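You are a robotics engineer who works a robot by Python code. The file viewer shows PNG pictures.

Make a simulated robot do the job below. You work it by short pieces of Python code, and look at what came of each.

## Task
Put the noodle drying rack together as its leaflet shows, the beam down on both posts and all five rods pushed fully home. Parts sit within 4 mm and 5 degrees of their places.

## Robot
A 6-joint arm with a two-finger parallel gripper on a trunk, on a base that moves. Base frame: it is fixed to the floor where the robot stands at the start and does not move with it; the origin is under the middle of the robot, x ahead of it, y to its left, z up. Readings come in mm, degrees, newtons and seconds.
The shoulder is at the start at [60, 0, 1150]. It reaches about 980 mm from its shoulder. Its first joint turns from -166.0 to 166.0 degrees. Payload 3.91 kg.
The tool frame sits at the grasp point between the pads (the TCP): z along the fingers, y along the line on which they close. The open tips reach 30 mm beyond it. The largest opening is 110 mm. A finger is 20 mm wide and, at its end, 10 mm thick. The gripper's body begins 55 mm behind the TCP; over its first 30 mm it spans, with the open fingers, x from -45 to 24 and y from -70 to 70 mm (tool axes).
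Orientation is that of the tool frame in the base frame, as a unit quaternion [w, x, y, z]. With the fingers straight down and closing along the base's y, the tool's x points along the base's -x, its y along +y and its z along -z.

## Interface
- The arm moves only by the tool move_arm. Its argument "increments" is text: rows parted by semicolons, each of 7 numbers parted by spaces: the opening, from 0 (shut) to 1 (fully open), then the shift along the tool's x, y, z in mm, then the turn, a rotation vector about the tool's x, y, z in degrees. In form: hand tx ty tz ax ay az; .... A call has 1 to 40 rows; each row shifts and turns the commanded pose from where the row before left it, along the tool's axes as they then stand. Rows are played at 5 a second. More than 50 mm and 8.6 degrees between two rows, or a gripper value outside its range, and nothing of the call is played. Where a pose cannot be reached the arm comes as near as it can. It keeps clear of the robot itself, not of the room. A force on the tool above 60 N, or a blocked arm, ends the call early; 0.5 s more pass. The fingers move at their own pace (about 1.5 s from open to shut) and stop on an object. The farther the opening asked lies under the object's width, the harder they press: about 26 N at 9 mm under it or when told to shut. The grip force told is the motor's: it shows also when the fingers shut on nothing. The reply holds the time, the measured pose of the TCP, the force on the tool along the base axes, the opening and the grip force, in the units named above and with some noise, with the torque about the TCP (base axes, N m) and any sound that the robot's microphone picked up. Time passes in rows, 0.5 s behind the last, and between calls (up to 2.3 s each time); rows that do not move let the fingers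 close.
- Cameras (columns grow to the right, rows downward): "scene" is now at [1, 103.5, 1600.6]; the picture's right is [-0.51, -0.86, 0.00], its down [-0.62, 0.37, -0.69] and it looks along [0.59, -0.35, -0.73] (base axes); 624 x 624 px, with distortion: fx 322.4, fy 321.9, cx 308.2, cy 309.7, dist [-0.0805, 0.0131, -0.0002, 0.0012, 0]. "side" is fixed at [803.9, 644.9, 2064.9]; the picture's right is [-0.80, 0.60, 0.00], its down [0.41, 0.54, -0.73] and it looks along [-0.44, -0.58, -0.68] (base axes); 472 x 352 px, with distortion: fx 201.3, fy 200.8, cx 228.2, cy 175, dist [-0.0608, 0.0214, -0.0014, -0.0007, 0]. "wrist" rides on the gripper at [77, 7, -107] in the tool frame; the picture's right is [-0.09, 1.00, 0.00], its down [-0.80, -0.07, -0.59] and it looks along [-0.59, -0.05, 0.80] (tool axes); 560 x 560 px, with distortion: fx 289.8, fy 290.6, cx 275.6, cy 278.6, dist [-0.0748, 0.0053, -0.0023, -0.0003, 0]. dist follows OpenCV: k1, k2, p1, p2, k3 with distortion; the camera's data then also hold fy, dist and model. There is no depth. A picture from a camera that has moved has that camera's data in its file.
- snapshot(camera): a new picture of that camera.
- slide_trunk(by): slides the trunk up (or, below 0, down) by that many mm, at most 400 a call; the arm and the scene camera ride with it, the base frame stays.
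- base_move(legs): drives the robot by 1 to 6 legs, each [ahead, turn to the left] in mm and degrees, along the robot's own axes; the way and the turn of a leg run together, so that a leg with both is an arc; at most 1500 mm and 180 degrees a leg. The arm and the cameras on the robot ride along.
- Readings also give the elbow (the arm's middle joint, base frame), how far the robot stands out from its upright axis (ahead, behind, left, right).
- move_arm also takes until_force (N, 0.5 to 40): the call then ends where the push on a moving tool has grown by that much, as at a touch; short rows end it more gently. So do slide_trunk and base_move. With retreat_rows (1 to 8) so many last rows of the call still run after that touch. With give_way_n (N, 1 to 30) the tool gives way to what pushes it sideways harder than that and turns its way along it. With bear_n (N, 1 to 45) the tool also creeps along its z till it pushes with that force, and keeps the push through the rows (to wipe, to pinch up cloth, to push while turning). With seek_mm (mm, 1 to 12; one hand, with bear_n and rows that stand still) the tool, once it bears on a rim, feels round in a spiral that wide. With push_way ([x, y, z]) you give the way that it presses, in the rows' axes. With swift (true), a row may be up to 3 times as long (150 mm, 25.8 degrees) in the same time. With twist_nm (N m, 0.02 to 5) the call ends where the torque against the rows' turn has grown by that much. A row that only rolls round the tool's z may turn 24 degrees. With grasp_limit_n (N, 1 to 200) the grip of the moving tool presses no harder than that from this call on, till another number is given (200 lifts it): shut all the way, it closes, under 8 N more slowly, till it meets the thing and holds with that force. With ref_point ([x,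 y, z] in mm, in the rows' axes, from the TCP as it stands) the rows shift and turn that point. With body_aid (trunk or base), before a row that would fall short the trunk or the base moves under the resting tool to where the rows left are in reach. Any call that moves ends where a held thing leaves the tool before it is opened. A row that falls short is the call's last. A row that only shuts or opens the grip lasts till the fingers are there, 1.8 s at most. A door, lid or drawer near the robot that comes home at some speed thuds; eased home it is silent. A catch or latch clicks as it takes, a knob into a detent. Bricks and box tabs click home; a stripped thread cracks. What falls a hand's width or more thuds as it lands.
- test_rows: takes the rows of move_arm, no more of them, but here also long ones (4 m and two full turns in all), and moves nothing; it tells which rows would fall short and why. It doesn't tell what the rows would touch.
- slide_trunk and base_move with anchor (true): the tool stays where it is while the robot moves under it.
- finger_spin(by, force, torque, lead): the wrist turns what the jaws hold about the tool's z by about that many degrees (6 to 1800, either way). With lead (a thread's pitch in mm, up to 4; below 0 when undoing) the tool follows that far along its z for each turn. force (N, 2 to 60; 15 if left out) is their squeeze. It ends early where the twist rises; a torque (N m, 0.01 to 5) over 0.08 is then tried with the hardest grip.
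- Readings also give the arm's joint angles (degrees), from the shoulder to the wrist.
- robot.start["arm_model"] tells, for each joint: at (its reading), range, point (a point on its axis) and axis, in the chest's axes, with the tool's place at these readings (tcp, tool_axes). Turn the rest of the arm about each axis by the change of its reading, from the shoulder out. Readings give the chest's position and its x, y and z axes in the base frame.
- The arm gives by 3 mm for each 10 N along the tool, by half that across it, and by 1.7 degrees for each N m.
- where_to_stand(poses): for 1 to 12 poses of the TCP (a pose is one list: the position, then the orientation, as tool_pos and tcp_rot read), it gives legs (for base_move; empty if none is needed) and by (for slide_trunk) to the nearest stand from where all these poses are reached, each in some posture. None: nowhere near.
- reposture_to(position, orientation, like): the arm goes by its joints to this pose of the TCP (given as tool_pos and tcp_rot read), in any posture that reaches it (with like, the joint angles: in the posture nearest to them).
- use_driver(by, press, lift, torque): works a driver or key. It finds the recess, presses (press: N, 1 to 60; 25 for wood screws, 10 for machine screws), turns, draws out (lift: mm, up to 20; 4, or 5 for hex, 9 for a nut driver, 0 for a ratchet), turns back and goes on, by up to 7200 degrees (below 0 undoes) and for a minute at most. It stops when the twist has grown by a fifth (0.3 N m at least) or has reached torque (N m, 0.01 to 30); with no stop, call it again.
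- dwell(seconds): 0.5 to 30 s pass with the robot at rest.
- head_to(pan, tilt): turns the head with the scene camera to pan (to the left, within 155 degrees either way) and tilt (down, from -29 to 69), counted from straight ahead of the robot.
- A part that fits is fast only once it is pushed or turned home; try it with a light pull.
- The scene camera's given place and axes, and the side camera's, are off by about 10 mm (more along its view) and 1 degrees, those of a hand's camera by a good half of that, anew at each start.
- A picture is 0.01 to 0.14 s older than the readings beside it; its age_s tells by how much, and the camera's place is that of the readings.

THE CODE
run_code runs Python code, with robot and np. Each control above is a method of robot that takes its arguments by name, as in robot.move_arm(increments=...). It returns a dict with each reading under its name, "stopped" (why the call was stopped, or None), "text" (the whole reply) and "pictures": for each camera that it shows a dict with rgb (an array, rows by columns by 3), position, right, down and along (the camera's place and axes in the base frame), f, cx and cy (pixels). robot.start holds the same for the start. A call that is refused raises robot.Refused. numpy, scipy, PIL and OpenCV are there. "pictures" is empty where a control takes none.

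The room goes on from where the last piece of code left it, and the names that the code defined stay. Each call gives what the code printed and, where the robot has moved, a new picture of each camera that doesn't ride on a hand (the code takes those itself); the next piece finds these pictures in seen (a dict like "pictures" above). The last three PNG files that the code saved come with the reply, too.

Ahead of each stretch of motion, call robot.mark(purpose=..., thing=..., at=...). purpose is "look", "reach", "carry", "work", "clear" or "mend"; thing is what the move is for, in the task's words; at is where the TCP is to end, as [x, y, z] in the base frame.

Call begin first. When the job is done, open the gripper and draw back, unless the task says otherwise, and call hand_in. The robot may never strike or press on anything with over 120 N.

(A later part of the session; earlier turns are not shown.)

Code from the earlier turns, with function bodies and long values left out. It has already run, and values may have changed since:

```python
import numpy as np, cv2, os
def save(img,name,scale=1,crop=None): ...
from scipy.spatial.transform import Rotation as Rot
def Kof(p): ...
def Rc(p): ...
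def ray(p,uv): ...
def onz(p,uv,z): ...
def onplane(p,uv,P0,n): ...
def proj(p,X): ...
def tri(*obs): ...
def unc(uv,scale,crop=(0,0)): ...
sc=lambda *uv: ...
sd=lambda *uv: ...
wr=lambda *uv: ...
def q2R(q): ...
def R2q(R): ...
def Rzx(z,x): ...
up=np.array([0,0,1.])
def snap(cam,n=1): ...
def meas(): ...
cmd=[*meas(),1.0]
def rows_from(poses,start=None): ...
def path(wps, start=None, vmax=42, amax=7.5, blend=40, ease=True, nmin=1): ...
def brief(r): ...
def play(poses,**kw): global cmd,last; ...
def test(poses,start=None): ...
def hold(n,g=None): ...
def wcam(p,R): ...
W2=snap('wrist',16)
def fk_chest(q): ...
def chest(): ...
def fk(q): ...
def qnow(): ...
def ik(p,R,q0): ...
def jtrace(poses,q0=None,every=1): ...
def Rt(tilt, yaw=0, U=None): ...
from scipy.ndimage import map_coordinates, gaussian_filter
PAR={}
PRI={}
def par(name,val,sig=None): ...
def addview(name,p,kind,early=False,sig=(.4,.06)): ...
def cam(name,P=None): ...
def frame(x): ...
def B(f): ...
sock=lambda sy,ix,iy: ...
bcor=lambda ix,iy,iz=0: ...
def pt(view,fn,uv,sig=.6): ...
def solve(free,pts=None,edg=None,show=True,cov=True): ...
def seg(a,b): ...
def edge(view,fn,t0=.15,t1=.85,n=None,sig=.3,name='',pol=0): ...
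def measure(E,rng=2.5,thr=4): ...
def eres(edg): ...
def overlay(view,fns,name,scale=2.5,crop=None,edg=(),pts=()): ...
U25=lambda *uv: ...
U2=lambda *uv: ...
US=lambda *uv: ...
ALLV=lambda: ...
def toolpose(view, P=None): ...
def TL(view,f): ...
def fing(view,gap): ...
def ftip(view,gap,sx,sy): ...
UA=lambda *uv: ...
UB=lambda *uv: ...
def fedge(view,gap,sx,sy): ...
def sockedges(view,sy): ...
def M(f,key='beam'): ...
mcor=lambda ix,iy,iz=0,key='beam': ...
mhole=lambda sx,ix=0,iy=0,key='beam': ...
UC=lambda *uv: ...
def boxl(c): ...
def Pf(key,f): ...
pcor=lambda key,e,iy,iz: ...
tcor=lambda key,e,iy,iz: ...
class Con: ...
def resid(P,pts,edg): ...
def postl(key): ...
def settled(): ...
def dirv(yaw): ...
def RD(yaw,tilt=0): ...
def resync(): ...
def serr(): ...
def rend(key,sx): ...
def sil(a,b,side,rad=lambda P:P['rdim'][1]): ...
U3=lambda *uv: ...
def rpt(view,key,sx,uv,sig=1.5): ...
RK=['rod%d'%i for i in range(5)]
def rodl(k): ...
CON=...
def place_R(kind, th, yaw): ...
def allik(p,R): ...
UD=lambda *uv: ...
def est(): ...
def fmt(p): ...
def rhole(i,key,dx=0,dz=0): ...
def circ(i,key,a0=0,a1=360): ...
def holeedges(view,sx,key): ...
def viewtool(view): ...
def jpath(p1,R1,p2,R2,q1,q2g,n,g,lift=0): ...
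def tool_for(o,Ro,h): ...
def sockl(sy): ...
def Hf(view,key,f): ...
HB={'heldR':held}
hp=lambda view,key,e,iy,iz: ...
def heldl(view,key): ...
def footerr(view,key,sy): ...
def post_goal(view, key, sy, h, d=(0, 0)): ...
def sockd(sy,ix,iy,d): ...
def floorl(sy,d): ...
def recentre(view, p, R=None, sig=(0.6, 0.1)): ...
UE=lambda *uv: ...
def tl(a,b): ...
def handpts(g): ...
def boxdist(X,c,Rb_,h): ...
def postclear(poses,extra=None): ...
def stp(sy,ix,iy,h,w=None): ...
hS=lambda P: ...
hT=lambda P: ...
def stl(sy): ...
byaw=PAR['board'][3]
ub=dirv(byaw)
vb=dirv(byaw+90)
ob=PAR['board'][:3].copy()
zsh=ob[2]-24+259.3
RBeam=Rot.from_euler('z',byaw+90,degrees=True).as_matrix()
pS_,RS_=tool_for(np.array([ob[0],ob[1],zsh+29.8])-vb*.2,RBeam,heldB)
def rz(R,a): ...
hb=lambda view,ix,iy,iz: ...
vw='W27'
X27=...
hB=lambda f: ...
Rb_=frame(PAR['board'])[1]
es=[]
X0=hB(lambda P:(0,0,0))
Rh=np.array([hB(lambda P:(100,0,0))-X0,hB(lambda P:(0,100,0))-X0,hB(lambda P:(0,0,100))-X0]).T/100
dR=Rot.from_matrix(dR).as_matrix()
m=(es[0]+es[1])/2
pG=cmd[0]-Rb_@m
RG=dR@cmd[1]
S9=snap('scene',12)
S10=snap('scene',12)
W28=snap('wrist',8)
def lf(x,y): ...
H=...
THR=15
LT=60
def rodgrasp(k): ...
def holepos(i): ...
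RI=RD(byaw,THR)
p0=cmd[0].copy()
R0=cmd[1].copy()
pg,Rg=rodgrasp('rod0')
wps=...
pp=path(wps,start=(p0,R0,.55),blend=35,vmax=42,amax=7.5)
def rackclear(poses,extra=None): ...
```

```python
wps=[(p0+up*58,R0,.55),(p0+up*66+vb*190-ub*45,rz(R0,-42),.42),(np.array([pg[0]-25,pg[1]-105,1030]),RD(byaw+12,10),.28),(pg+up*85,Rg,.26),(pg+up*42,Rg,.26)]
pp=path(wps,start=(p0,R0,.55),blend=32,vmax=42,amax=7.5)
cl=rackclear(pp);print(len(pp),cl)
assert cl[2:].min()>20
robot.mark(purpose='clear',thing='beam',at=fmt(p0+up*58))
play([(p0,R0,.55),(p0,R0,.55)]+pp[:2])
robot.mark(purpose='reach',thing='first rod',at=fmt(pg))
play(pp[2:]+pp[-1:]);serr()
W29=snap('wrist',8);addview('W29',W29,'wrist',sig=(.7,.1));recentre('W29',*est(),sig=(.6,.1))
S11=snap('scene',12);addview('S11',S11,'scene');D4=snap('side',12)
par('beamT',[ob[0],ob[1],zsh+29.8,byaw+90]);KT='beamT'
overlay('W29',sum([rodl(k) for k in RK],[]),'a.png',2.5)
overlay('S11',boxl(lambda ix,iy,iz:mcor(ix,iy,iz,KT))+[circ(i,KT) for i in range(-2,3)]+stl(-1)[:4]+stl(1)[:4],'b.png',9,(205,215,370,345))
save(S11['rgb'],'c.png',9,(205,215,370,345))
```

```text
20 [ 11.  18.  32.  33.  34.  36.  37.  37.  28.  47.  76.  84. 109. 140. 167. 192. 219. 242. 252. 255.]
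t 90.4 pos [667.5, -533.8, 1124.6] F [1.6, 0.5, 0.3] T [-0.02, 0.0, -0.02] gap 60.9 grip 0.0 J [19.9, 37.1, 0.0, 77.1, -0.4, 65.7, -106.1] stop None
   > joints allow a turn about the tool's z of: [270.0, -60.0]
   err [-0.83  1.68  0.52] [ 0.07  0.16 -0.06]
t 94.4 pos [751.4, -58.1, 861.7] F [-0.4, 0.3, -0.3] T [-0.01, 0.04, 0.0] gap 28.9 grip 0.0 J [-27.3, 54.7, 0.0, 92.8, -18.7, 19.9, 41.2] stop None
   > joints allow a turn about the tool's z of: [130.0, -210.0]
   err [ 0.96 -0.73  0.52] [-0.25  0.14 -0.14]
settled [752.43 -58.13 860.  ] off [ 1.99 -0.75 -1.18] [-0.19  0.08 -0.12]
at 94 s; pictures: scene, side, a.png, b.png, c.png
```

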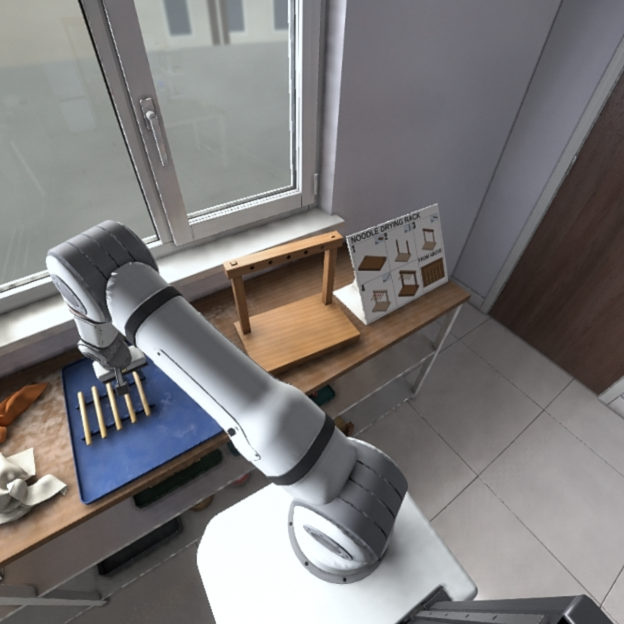

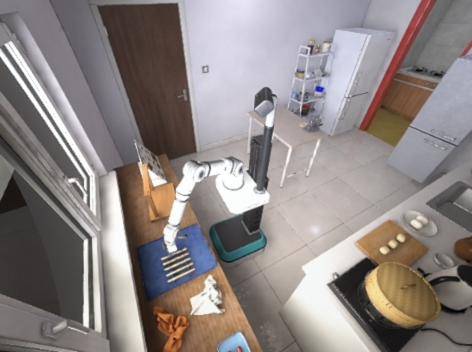

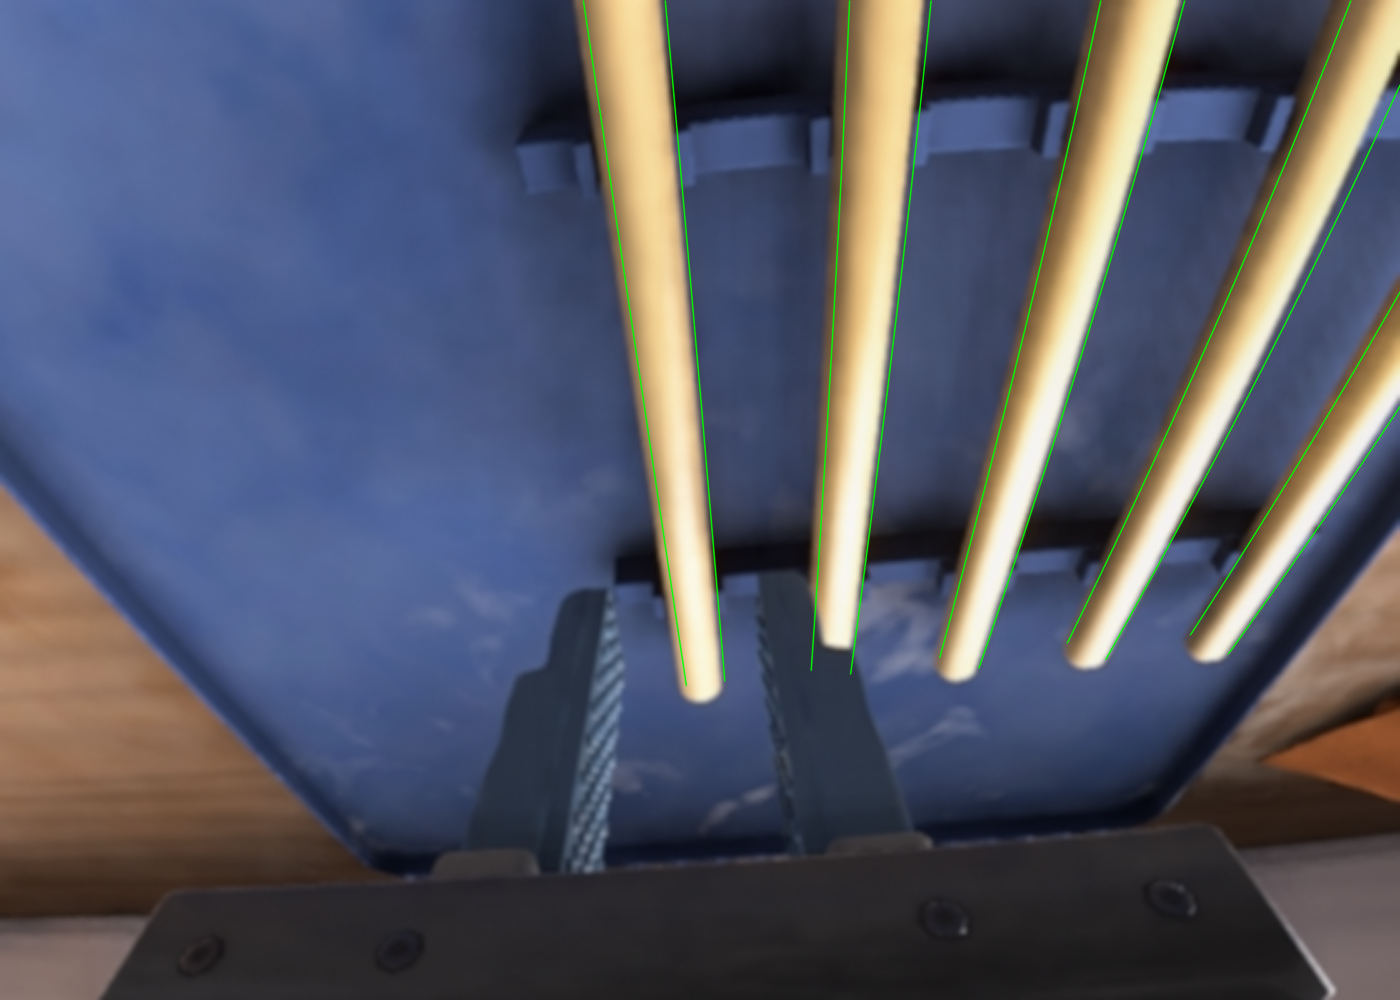

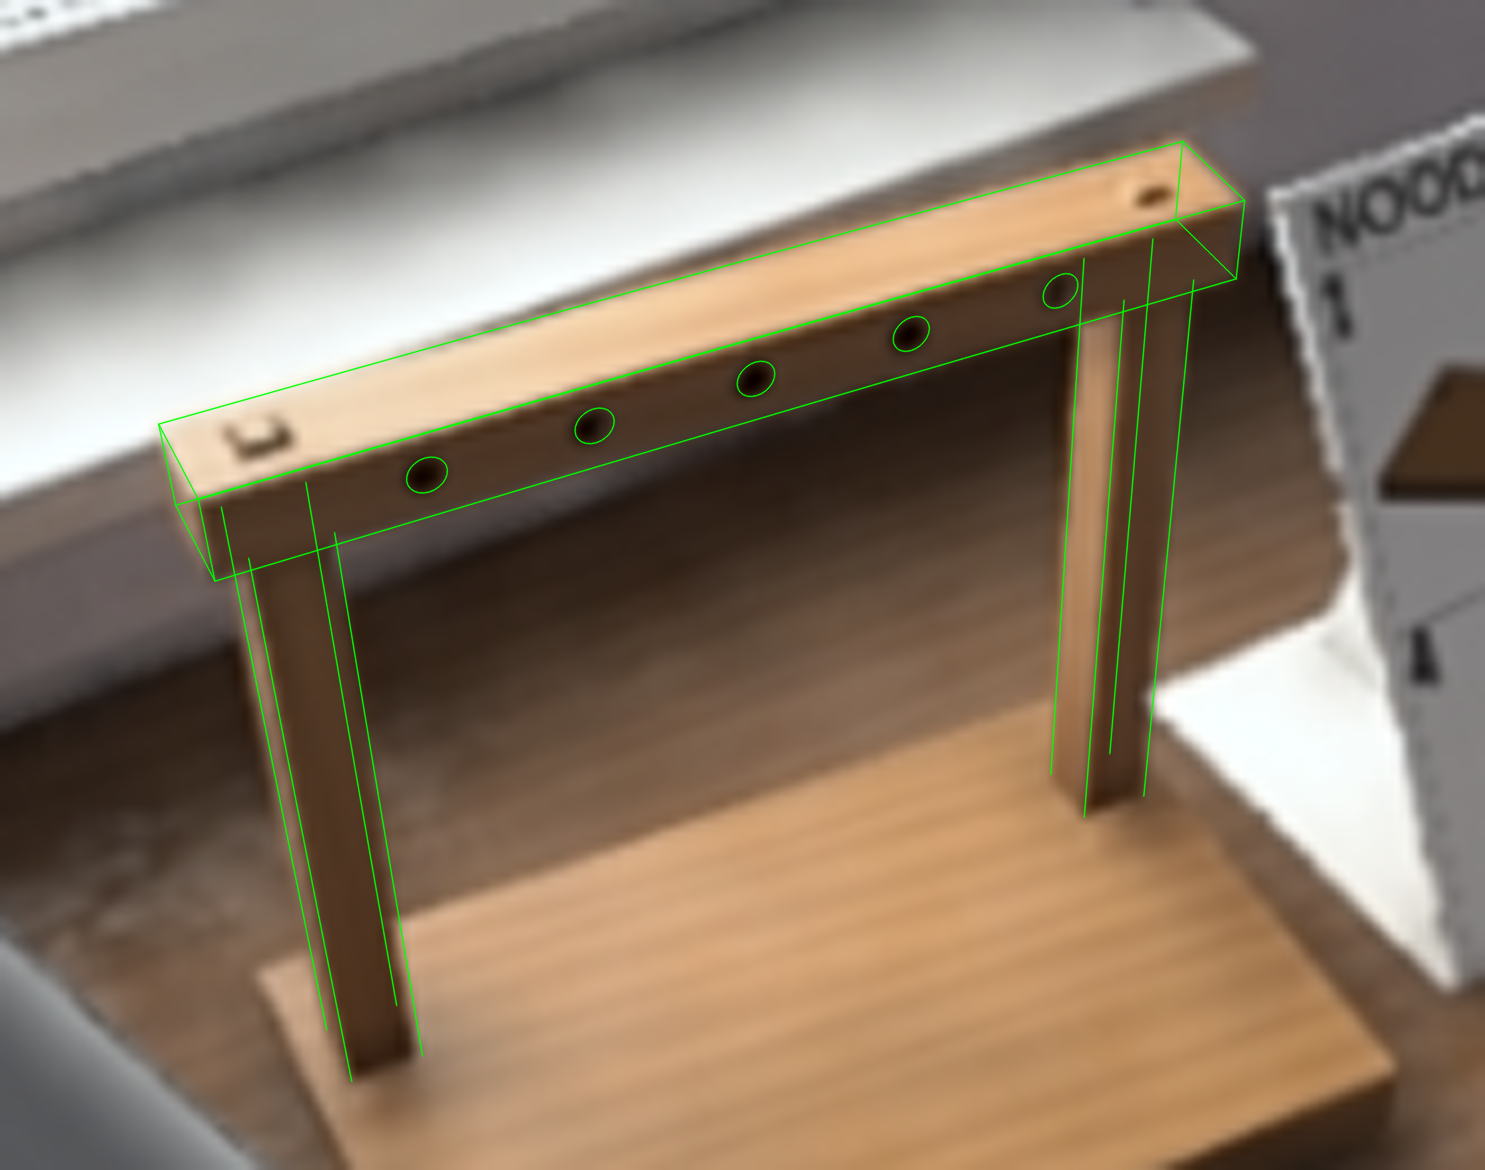

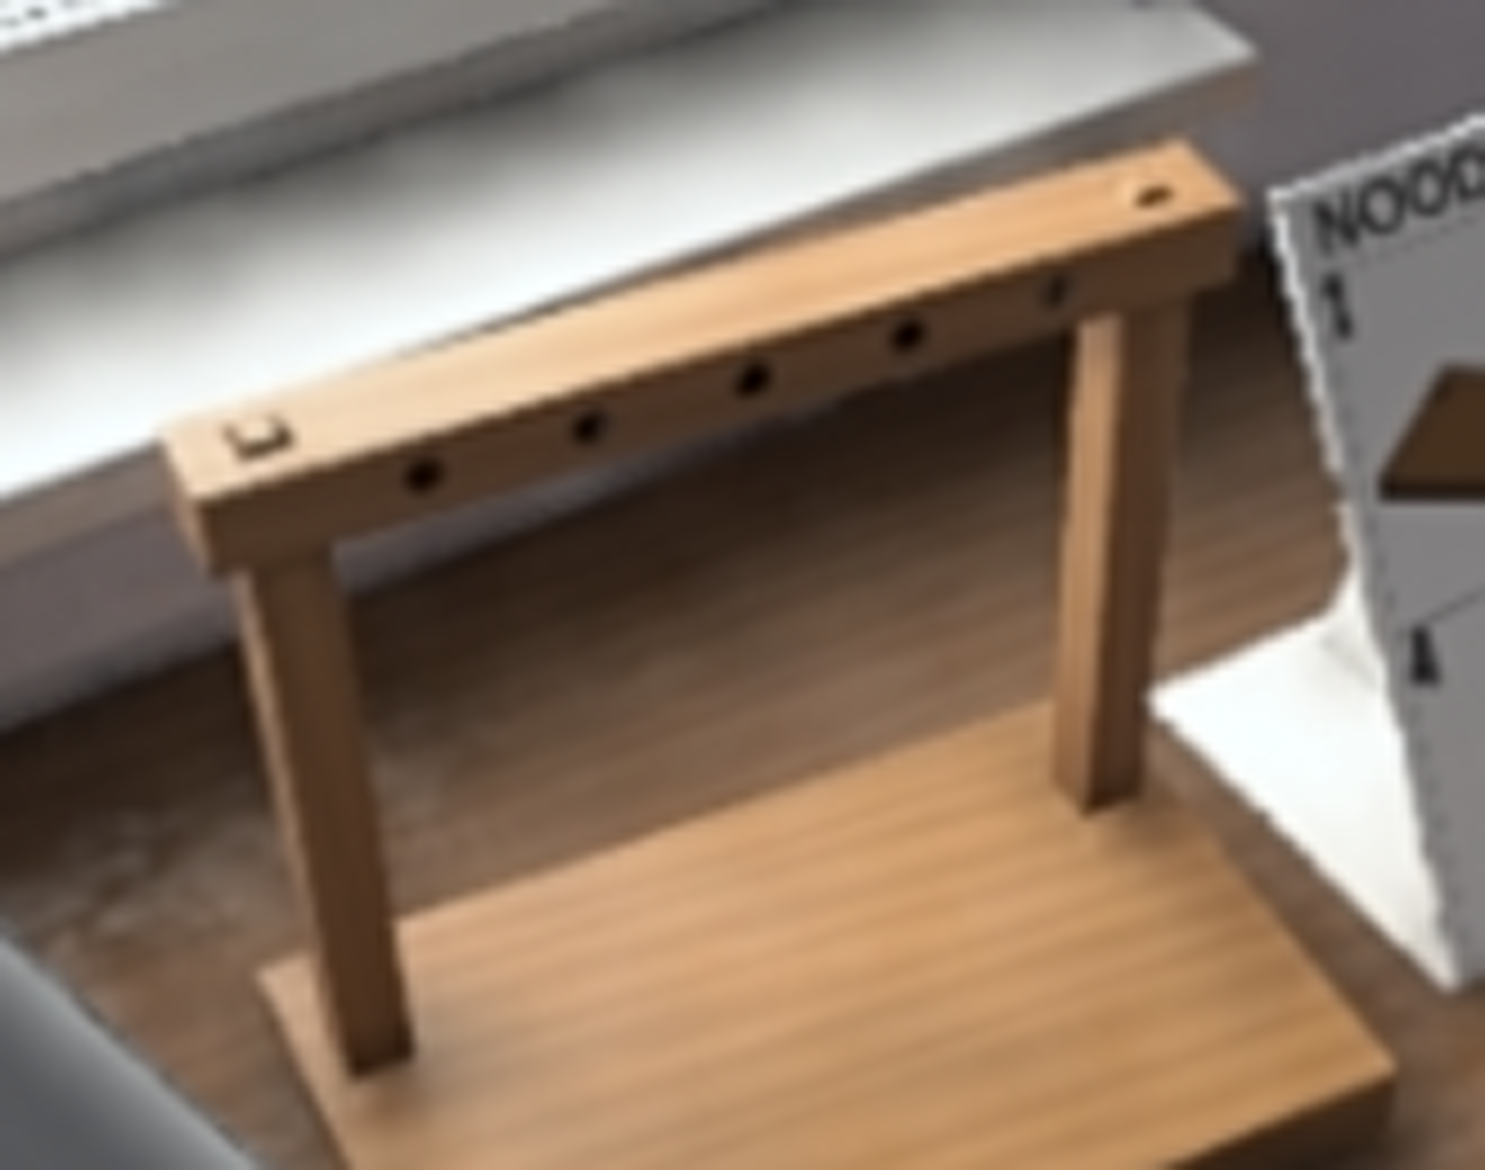

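```python
def measure_rb(E,rng=4):
    # rod against the blue tray: outermost rise of the red channel
    c=cam(E['view']);img=c['rgb'].astype(float);f=(img[:,:,0]-0.55*img[:,:,2])
    t=E['t_all'];q=proj(c,E['fn'](PAR,t,c));q2=proj(c,E['fn'](PAR,t+1e-3,c));d=q2-q;d/=np.linalg.norm(d,axis=1)[:,None];nn=np.stack([-d[:,1],d[:,0]],1)
    qc=proj(c,E['axis'](PAR,t,c));sg=np.sign(((q-qc)*nn).sum(1));ss=np.arange(-rng,rng+.01,.1);T=[];UV=[];N=[]
    for i in range(len(t)):
        if not(6<q[i,0]<553 and 3<q[i,1]<553):continue
        n_=nn[i]*sg[i];xy=q[i]+ss[:,None]*n_
        pr=map_coordinates(f,[xy[:,1],xy[:,0]],order=1);out=pr[-8:].mean()
        g=-gaussian_filter(pr,5,order=1,mode='nearest')*10;j=np.argmax(g)
        if j<3 or j>len(ss)-4 or g[j]<8 or out>25:continue
        T.append(t[i]);UV.append(xy[j]);N.append(n_)
    E['t']=np.array(T);E['uv']=np.array(UV);E['n']=np.array(N)
def rodedges(vw,k,t0,t1,sides=(-1,1)):
    o=[]
    for sd_ in sides:
        E=edge(vw,sil(rend(k,-1),rend(k,1),sd_),t0,t1,name=k,sig=.4);E['axis']=seg(rend(k,-1),rend(k,1));measure_rb(E,5);o.append(E)
    return o
def tipcirc(a,b,r,back=0,a0=-50,a1=50):
    # upper arc of a circle round the rod's axis, near its end b
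    def f(P,t,c):
        A,Bb=a(P),b(P);ax=(Bb-A)/np.linalg.norm(Bb-A);w_=c['position']-Bb;w_-=ax*(w_@ax);w_/=np.linalg.norm(w_);an=np.radians(a0+(a1-a0)*t)
        return Bb-ax*back+r*(np.outer(np.cos(an),w_)+np.outer(np.sin(an),np.cross(ax,w_)))
    return f
RE2=[]
for vw,spec in dict(W29={0:(.12,.93),1:(.12,.7),2:(.12,.93),3:(.2,.93),4:(.55,.93)},W5={0:(.05,.6),1:(.05,.93),2:(.05,.93),3:(.3,.93)},W8={0:(.05,.5),1:(.05,.5),2:(.05,.5)},W9={0:(.05,.45),1:(.05,.45)},W18={0:(.08,.7),1:(.08,.93),2:(.3,.93),3:(.55,.93),4:(.7,.93)},W4={0:(.05,.93),1:(.05,.93)}).items():
    for i,(a,b) in spec.items():RE2+=rodedges(vw,RK[i],a,b)
par('rdim',[82.8,5.9],[3,.5])
def addtip(vw,k,sx):
    E=edge(vw,tipcirc(rend(k,-sx),rend(k,sx),4.0,0,-25,25),0,1,n=3,name=k+'tip',sig=.5);measure(E,4,8);return E
TE=[addtip('W29',RK[i],1) for i in(0,2,3,4)]+[addtip('W18',RK[i],1) for i in(1,2,3,4)]+[addtip('W5',RK[i],1) for i in(1,2,3,4)]+[addtip('W8',RK[i],-1) for i in(0,1,2)]+[addtip('W9',RK[i],-1) for i in(0,1)]
CON0=CON;CON=[lambda P,i=i:(P['rod%d'%i][2]-P['rod0'][2])/.1 for i in range(1,5)]
solve(RK+['rdim','v_W29'],[],RE2+TE,show=2);eres(RE2+TE);print(PAR['v_W29']-PRI['v_W29'][0])
overlay('W29',sum([rodl(k) for k in RK],[]),'a.png',4,(200,0,560,300),edg=RE2+TE)
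```

```text
rms 0.64
rod0 [733.5  -54.7  803.39  -9.34] +- [0.2  0.09 0.17 0.08]
rod1 [738.39 -17.59 803.41  -9.48] +- [0.19 0.12 0.18 0.07]
rod2 [744.71  19.72 803.39  -9.42] +- [0.2  0.15 0.19 0.09]
rod3 [749.9   57.94 803.38  -9.49] +- [0.3  0.21 0.19 0.15]
rod4 [757.56  93.77 803.36  -8.23] +- [0.37 0.45 0.19 0.4 ]
rdim [84.63  5.89] +- [0.18 0.02]
v_W29 [ 0.82 -0.16 -0.89  0.06  0.06 -0.02] +- [0.25 0.34 0.37 0.09 0.08 0.08]
W29 rod0 20 -0.45 0.15 | W29 rod0 20 -0.34 0.16 | W29 rod1 20 -0.29 0.22 | W29 rod1 17 -0.32 0.11 | W29 rod2 20 -0.27 0.15 | W29 rod2 20 -0.25 0.37 | W29 rod3 19 -0.03 0.21 | W29 rod3 13 -0.20 0.60 | W29 rod4 19 0.03 0.39 | W29 rod4 20 0.55 1.69 | W5 rod0 20 -0.15 0.10 | W5 rod0 20 -0.31 0.22 | W5 rod1 20 0.01 0.27 | W5 rod1 20 -0.22 0.22 | W5 rod2 20 -0.19 0.21 | W5 rod2 20 -0.01 0.46 | W5 rod3 19 -0.02 0.23 | W5 rod3 20 0.21 0.44 | W8 rod0 20 0.08 0.12 | W8 rod0 20 0.03 0.26 | W8 rod1 20 0.17 0.15 | W8 rod1 20 0.34 0.38 | W8 rod2 20 0.09 0.18 | W8 rod2 20 0.39 0.81 | W9 rod0 20 0.14 0.14 | W9 rod0 20 0.05 0.30 | W9 rod1 18 0.55 0.14 | W9 rod1 20 0.88 0.57 | W18 rod0 20 -0.18 0.11 | W18 rod0 20 -0.27 0.53 | W18 rod1 19 0.06 0.16 | W18 rod1 20 -0.24 0.61 | W18 rod2 20 -0.02 0.14 | W18 rod2 20 -0.32 0.57 | W18 rod3 20 0.07 0.10 | W18 rod3 15 0.31 1.43 | W18 rod4 10 0.35 0.10 | W18 rod4 14 0.72 1.75 | W4 rod0 20 -0.11 0.15 | W4 rod0 20 0.33 0.33 | W4 rod1 20 -0.05 0.21 | W4 rod1 20 0.40 0.40 | W29 rod0tip 3 -0.01 0.10 | W29 rod2tip 3 0.11 0.05 | W29 rod3tip 3 0.13 0.20 | W29 rod4tip 1 -0.51 0.00 | W18 rod1tip 3 0.28 0.08 | W18 rod2tip 3 -0.26 0.08 | W18 rod3tip 3 -0.34 0.04 | W18 rod4tip 3 -0.06 0.17 | W5 rod1tip 3 -1.00 1.09 | W5 rod2tip 3 0.32 0.09 | W5 rod3tip 3 0.15 0.01 | W5 rod4tip 3 0.20 0.19 | W8 rod0tip 3 -0.17 0.31 | W8 rod1tip 3 -0.28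 0.07 | W8 rod2tip 3 0.14 0.23 | W9 rod0tip 3 0.20 0.59 | W9 rod1tip 3 0.16 0.53 | 
[ 0.84 -0.56  0.04  0.04  0.09  0.  ]
at 94 s; pictures: a.png
```

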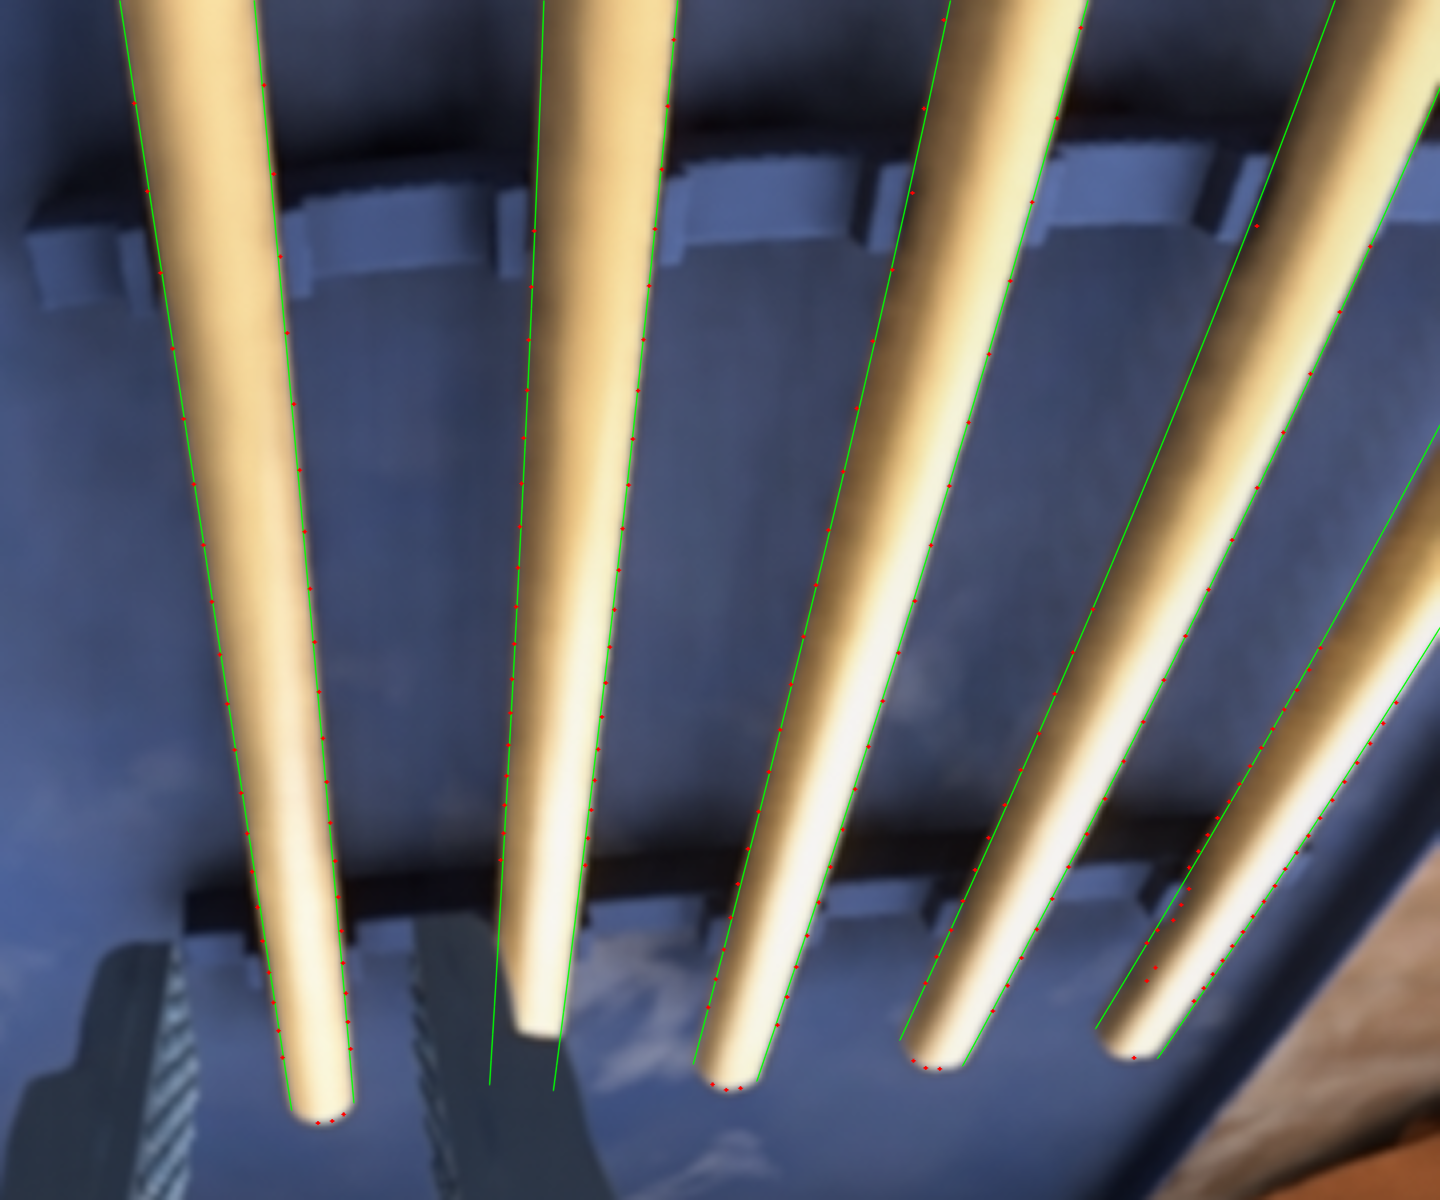

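```python
LT=64
def sync_view(vw,w=2):
    a,b=viewtool(vw);e=est();cmd[0]=(a*w+e[0])/(w+1);cmd[1]=Rot.from_matrix([b,e[1]]).mean().as_matrix()
def newview(name,n=8):
    p=snap('wrist',n);addview(name,p,'wrist',sig=(.7,.1));recentre(name,*est(),sig=(.6,.1));return p
def grip_rod(k,vw):
    sync_view(vw,4);pg,Rg=rodgrasp(k)
    pp=path([(pg,Rg,0.22)],vmax=22)+[(pg,Rg,0.22),(pg,Rg,0.0),(pg,Rg,0.0)]
    play(pp);serr();return pg,Rg
pg,Rg=grip_rod('rod0','W29')
W30=newview('W30')
def fit_grasp(vw,k,others):
    k2=k+'g';par(k2,PAR[k].copy(),[.4,1.5,.05,1.])
    Es=rodedges(vw,k2,.3,.55)+rodedges(vw,k2,.78,.93)+[addtip(vw,k2,1)]
    for o,(a,b) in others.items():Es+=rodedges(vw,o,a,b)
    solve(['v_'+vw,k2],[],Es,show=2);eres(Es)
    pT,RT=viewtool(vw);tip=rend(k2,1)(PAR);ax=dirv(PAR[k2][3]);Rr=np.array([ax,np.cross(up,ax),up]).T
    h=(RT.T@(tip-pT),RT.T@Rr);print('tip in hand',h[0],'axis',h[1][:,0])
    overlay(vw,rodl(k2)+sum([rodl(o) for o in others],[]),'a.png',2.5,edg=Es)
    return h
hR=fit_grasp('W30','rod0',{'rod1':(.3,.75),'rod2':(.5,.93),'rod3':(.7,.93)})
```

```text
t 96.5 pos [749.0, -58.1, 816.9] F [0.5, -2.7, 0.3] T [-0.03, 0.0, 0.02] gap 11.0 grip 25.9 J [-27.3, 59.5, 0.0, 91.6, -22.2, 16.1, 45.2] stop None
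   > mean force: [-0.15, -1.49, 0.94]
   > joints allow a turn about the tool's z of: [130.0, -220.0]
   err [-0.81 -0.72 -1.79] [ 0.19 -0.23 -0.12]
settled [749.35 -57.22 817.42] off [-0.46  0.16 -1.27] [ 0.05 -0.21 -0.07]
rms 0.7
v_W30 [-0.22 -0.89  0.08  0.04  0.07  0.1 ] +- [0.18 0.41 0.47 0.09 0.08 0.09]
rod0g [733.65 -54.73 803.39  -9.8 ] +- [0.39 0.17 0.05 0.15]
W30 rod0g 20 -0.48 0.27 | W30 rod0g 20 -0.34 0.25 | W30 rod0g 7 1.27 0.16 | W30 rod0g 7 0.70 0.14 | W30 rod0gtip 3 0.19 0.44 | W30 rod1 19 -0.34 0.18 | W30 rod1 20 -0.23 0.32 | W30 rod2 20 -0.27 0.09 | W30 rod2 20 -0.36 0.33 | W30 rod3 17 -0.03 0.10 | W30 rod3 16 -0.01 1.12 | 
tip in hand [-63.41  -0.75  30.86] axis [-0.97 -0.01  0.26]
at 97 s; pictures: scene, side, a.png
```

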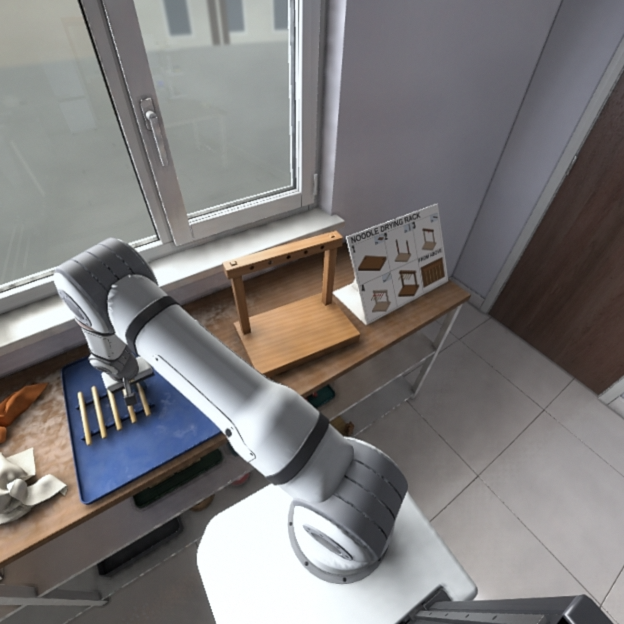

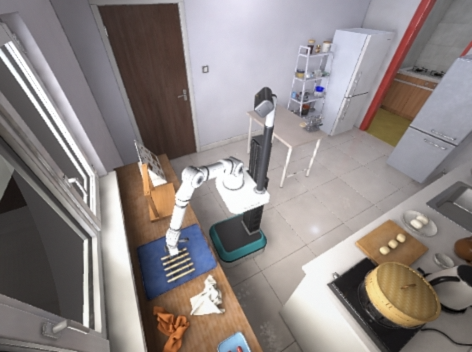

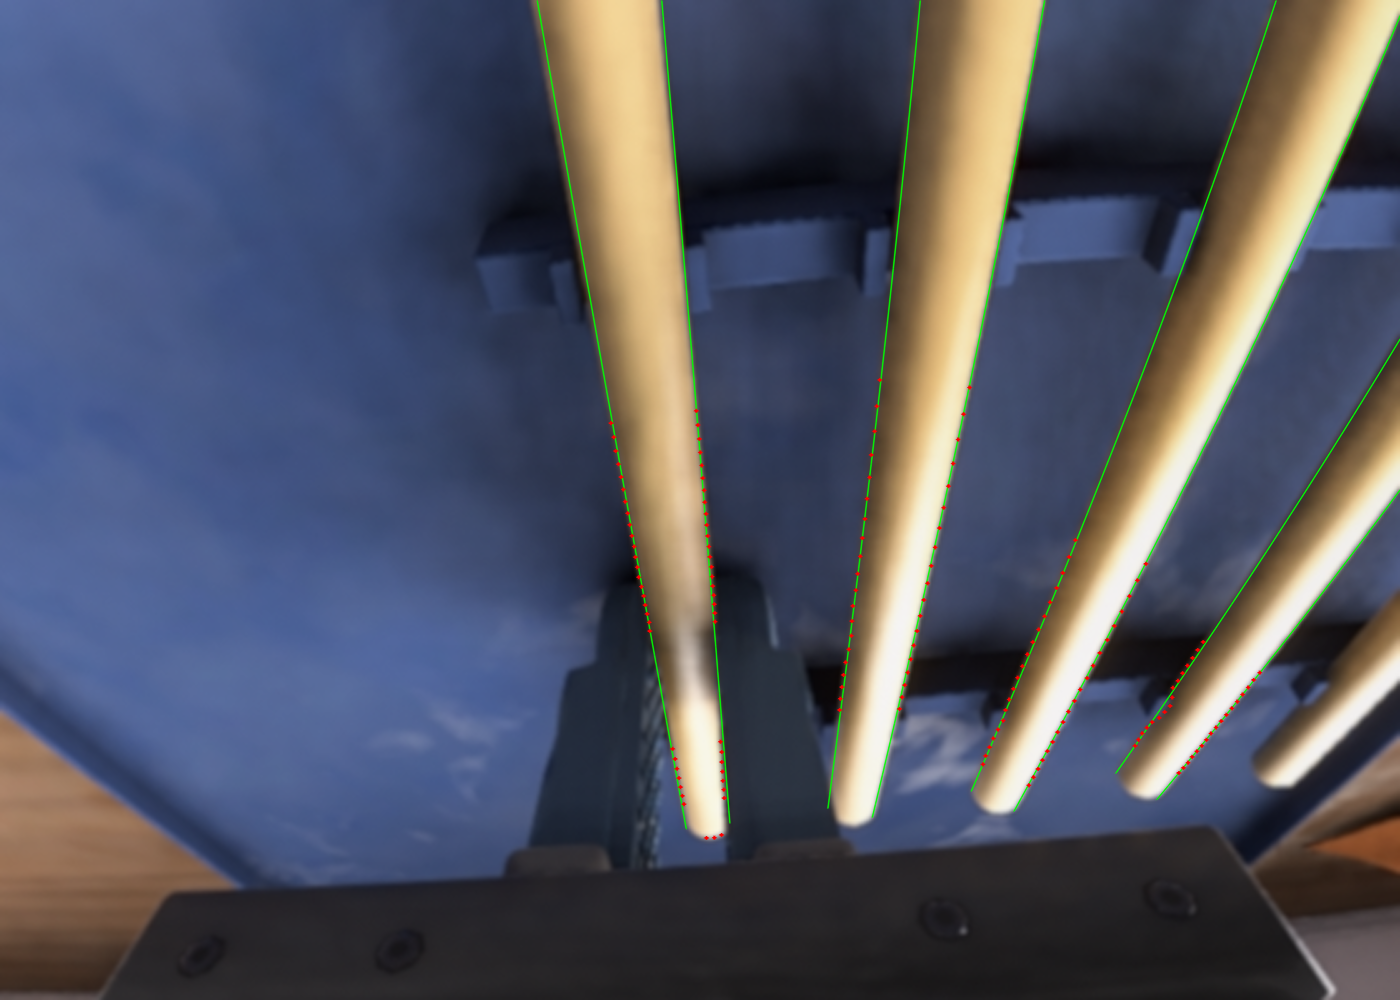

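```python
def nominal_hold(h):
    t=h[0].copy();t[1]=0;ax=h[1][:,0].copy();ax[1]=0;ax/=np.linalg.norm(ax);y=np.array([0,1.,0])*np.sign(h[1][1,1]);return t,np.array([ax,y,np.cross(ax,y)]).T
hR=nominal_hold(hR)
Rrod=np.array([ub,vb,up]).T
def rodpts(h):return np.array([h[0]-h[1][:,0]*t+h[1]@np.array([0,y,z]) for t in np.linspace(0,170,18) for y,z in((6,0),(-6,0),(0,6),(0,-6))])
def carry_plan(i,h,hole):
    pH,RH=tool_for(hole-ub*11+up*8,Rrod,h);p0=cmd[0].copy();R0=cmd[1].copy()
    side=ob+vb*235-ub*150;side[2]=pH[2]-25
    w2=pH-ub*35+vb*min(70,(side-pH)@vb*.5)+up*12
    wps=[(p0+up*55,R0,0),(side,RH,0),(w2,RH,0),(pH-ub*14+up*4,RH,0),(pH,RH,0)]
    pp=path(wps,blend=40,vmax=42,amax=7.5);cl=rackclear(pp,rodpts(h));print(len(pp),cl);return pp,pH,RH,cl
sync_view('W30')
pp,pH,RH,cl=carry_plan(-2,hR,rhole(-2,KT)(PAR));print(rhole(-2,KT)(PAR),holepos(-2))
jtrace(pp,every=4);assert cl.min()>8
robot.mark(purpose='carry',thing='first rod',at=fmt(pH+ub*40-up*8))
play(pp+pp[-1:]*2);serr()
W31=newview('W31')
def heldrod(vw,key):
    return Hf(vw,key,lambda P:(-2*P['rdim'][0],0,0)),Hf(vw,key,lambda P:(0,0,0))
HB['hr']=hR;par('hr',np.zeros(6),[.5,.25,.4,.1,.4,.3])
beaml=boxl(lambda ix,iy,iz:mcor(ix,iy,iz,KT))+[circ(i,KT) for i in range(-2,3)]
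overlay('W31',beaml+boxl(bcor)+stl(-1)[:4]+stl(1)[:4]+[sil(*heldrod('W31','hr'),sd_) for sd_ in(-1,1)],'a.png',2.5)
save(W31['rgb'],'b.png',6,(170,270,450,370))
```

```text
20 [257. 251. 225. 193. 165. 138. 114.  98.  93.  88.  67.  58.  55.  53.  51.  48.  43.  33.  22.  11.]
[ 622.33 -631.5  1064.8 ] [ 622.36 -631.72 1064.66]
0 [748.93 -57.3  831.16] [-27.36  57.85  92.38 -21.37  16.92  44.3 ] e0.0 dq2
4 [ 693.34 -130.26  936.83] [-21.24  39.81 109.5  -17.76  17.15  36.87] e0.0 dq5
8 [ 612.81 -235.96 1031.07] [ -9.05  20.93 124.13  -8.51  20.25  18.97] e0.0 dq5
12 [ 563.83 -377.45 1076.14] [ 11.55  14.29 124.77   4.92  25.99 -12.42] e0.0 dq8
16 [ 532.15 -535.88 1095.55] [ 31.22  19.59 112.74  12.4   34.82 -37.34] e0.0 dq5
19 [ 544.99 -609.96 1086.  ] [ 36.07  27.7  101.24  13.03  38.93 -42.08] e0.0 dq2
t 101.0 pos [547.1, -610.3, 1087.0] F [0.1, 0.1, -0.7] T [0.0, -0.03, 0.02] gap 11.0 grip 25.4 J [35.8, 27.8, 0.0, 100.8, 12.7, 39.2, -41.8] stop None
   > mean force: [0.44, -0.34, -0.14]
   > joints allow a turn about the tool's z of: [210.0, -130.0]
   err [ 2.11 -0.34  1.  ] [-0.16  0.12  0.35]
settled [ 546.37 -610.08 1086.5 ] off [ 1.37 -0.12  0.51] [-0.18  0.1   0.16]
at 101 s; pictures: scene, side, a.png, b.png
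```

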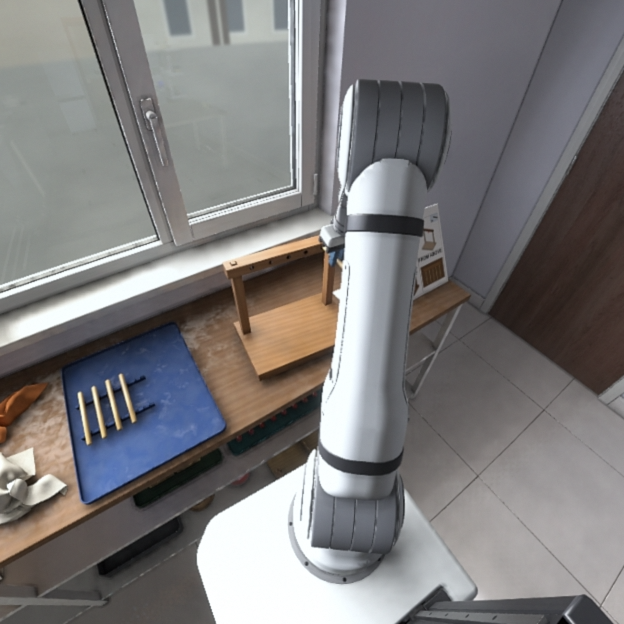

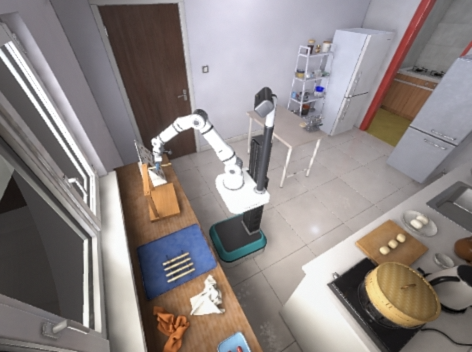

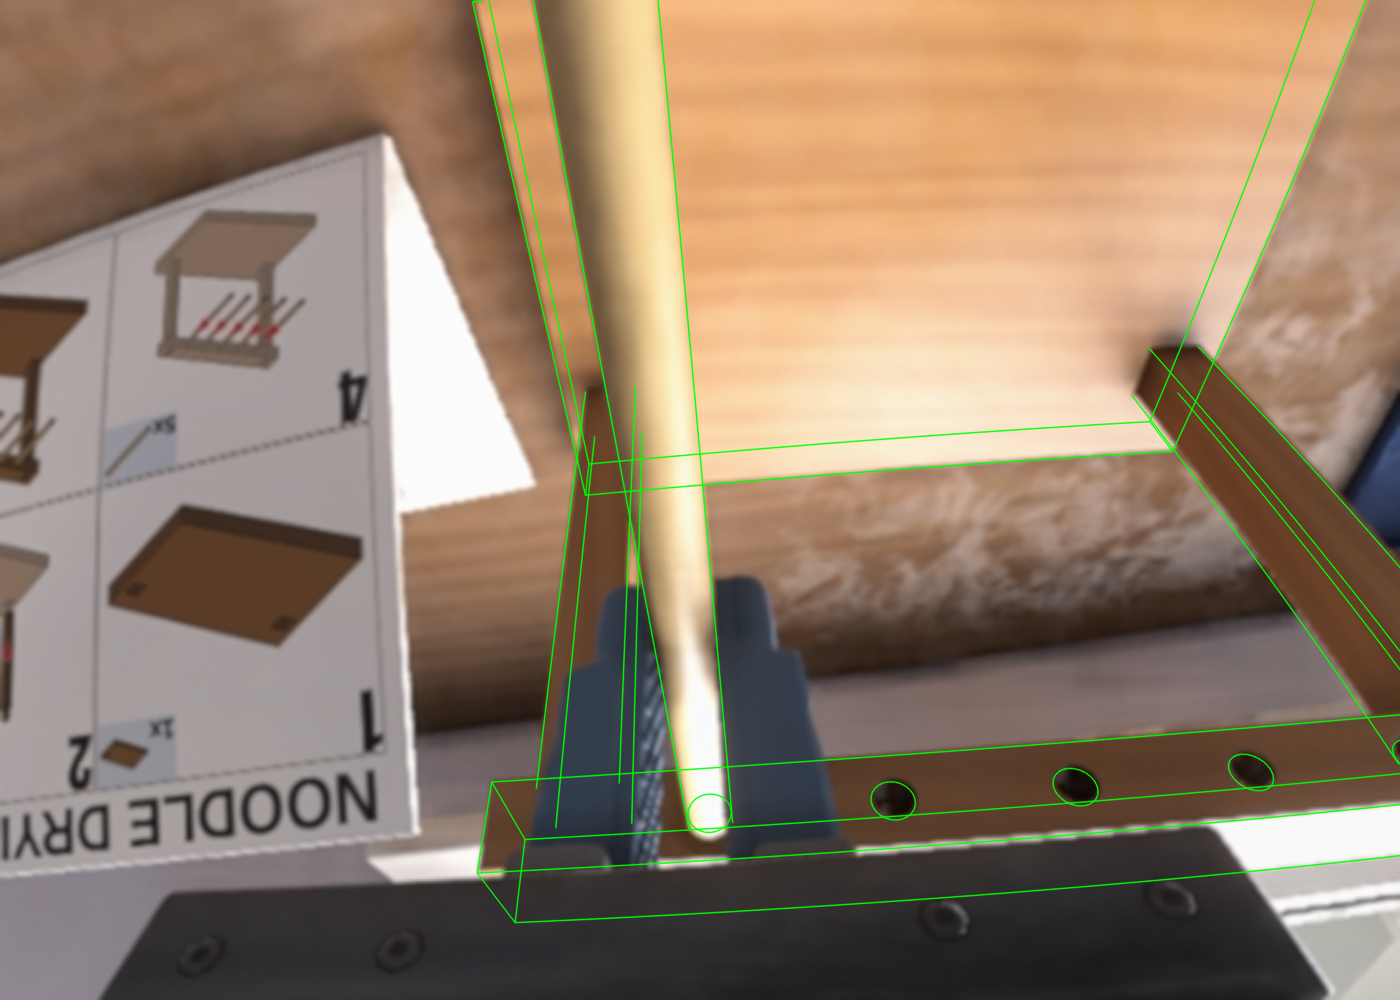

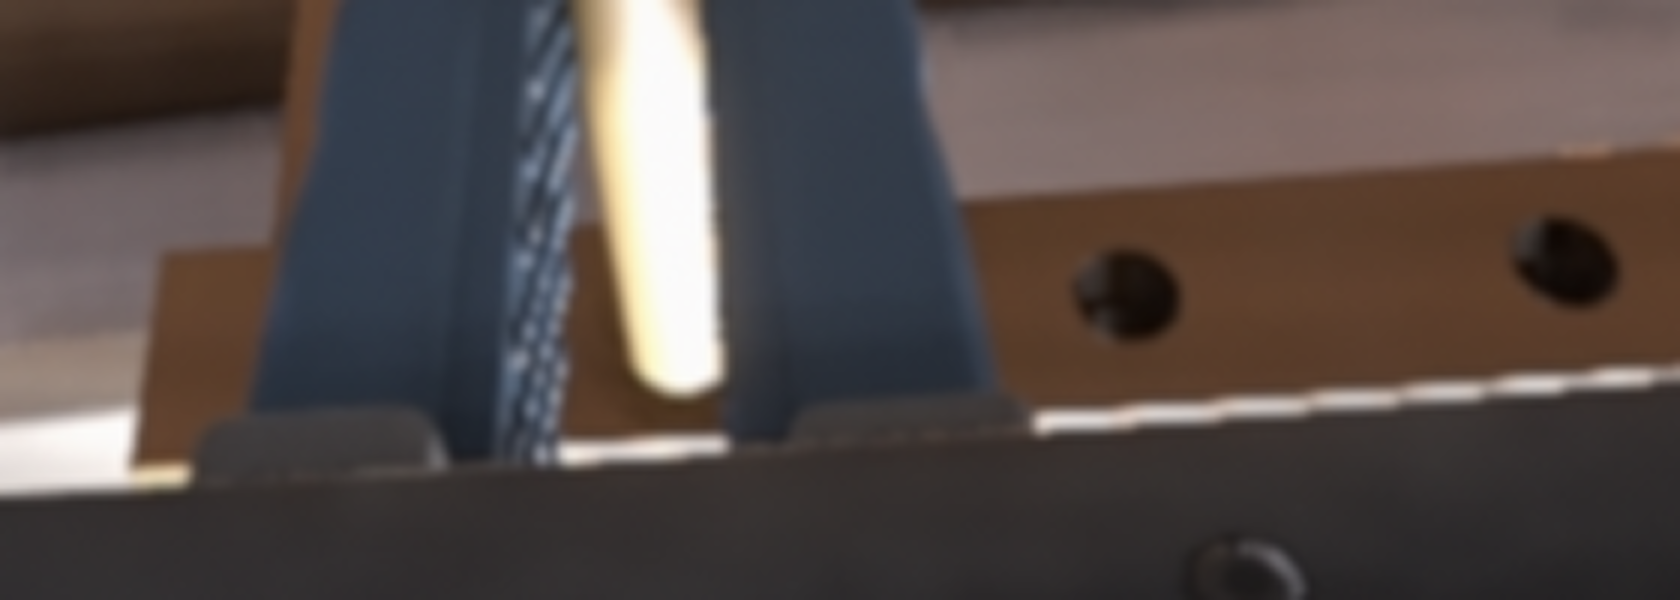

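```python
par('beamT',PAR['beamT'].copy(),[1.5,1.5,.8,.3]);CON=[]
def finger_free(vw,q,gap=12):
    # pixels that neither fingers nor the hand's body hide
    x,y=q[:,0],q[:,1]
    body=y>357-(x-70)*(27/415.)-4
    fing=(y>222)&(x>238-(y-230)*.3-gap*.6)&(x<310+(y-230)*.28+gap*.6)
    return ~body&~fing&(x>5)&(x<554)&(y>5)
def vis(E,gap=12):
    c=cam(E['view']);ok=finger_free(E['view'],proj(c,E['fn'](PAR,E['t_all'],c)),gap);E['t_all']=E['t_all'][ok];return len(E['t_all'])>=2
def rack_edges(vw,holes,board=True,gap=12):
    Es=[edge(vw,circ(i,KT),0,.95,n=16,name='hole%d'%i,sig=.35) for i in holes]
    if len(holes):
        lo=(170+52.1*(min(holes)-.3))/340;hi=(170+52.1*(min(max(holes)+.4,2.3)))/340
        Es.append(edge(vw,seg(mcor(-1,1,1,KT),mcor(1,1,1,KT)),lo,hi,n=20,name='low'))
    Es+=[edge(vw,seg(mcor(sx,1,0,KT),mcor(sx,1,1,KT)),.2,.85,n=5,name='end%d'%sx) for sx in(-1,1)]
    Es+=[edge(vw,seg(mcor(sx,1,1,KT),mcor(-sx,1,1,KT)),.008,.03,n=3,name='lowend%d'%sx) for sx in(-1,1)]
    Es=[E for E in Es if vis(E,gap)]
    for E in Es:measure(E,2.5,2.5)
    return Es
def fit_hover(vw,i,holes,extra=(),free=('beamT',)):
    for it in range(2):
        Es=rack_edges(vw,holes)+[f() for f in extra]
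        a,b=heldrod(vw,'hr')
        H=[]
        for sd_ in(-1,1):
            E=edge(vw,sil(a,b,sd_),.15,.5,name='rod',sig=.8);measure(E,3,6);H.append(E)
        E=edge(vw,tipcirc(a,b,4.0,0,-25,15),0,1,n=3,name='tip',sig=.5);measure(E,3,8);H.append(E)
        solve(['v_'+vw,'hr']+list(free),[],Es+H[2:],show=2*it)
    eres(Es+H)
    Rb_=frame(PAR['board'])[1];tip=b(PAR);hole=rhole(i,KT)(PAR);ax=(tip-a(PAR));ax/=np.linalg.norm(ax)
    e=Rb_.T@(tip-hole);axb=frame(PAR[KT])[1].T@ax
    print('tip-hole',e,'yaw %.2f pitch %.2f'%(np.degrees(axb[0]),np.degrees(axb[2])))
    overlay(vw,beaml,'a.png',4,(150,260,560,370),edg=Es+H)
    dR=Rot.from_rotvec(np.cross(ax,-frame(PAR[KT])[1][:,1])).as_matrix();pT,RT=viewtool(vw)
    return hole+dR@(pT-tip)+(cmd[0]-pT),dR@cmd[1]
def mk(vw,fn,t0,t1,name,rng=2.5):
    def f():
        E=edge(vw,fn,t0,t1,name=name);measure(E,rng,3);return E
    return f
ex=[mk('W31',seg(bcor(1,-1),bcor(1,1)),.25,.9,'far'),mk('W31',seg(bcor(-1,-1),bcor(1,-1)),.35,.75,'R')]
pC,RC=fit_hover('W31',-2,[-1,0,1],ex,('beamT','hdim'));print(pC,cmd[0])
```

```text
rms 0.31
v_W31 [-0.44  0.82  0.28 -0.06  0.03 -0.06] +- [0.48 0.53 0.52 0.07 0.08 0.07]
hr [ 0.11 -0.    0.14  0.    0.    0.  ] +- [0.45 0.24 0.27 0.1  0.4  0.3 ]
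beamT [ 668.53 -536.13 1079.6    74.44] +- [0.46 0.37 0.45 0.16]
hdim [52.13 14.92  5.89] +- [0.2  0.19 0.1 ]
W31 hole-1 16 0.07 0.35 | W31 hole0 14 0.01 0.31 | W31 hole1 16 -0.10 0.38 | W31 low 19 -0.02 0.15 | W31 end-1 5 0.01 0.10 | W31 lowend-1 2 0.03 0.05 | W31 far 20 0.04 0.09 | W31 R 20 0.03 0.06 | W31 rod 20 -0.98 1.07 | W31 rod 13 0.05 1.13 | W31 tip 3 0.05 0.05 | 
tip-hole [-8.59  0.01  9.35] yaw 0.21 pitch 0.01
[ 553.34 -612.02 1076.65] [ 544.99 -609.96 1086.  ]
at 101 s; pictures: a.png
```

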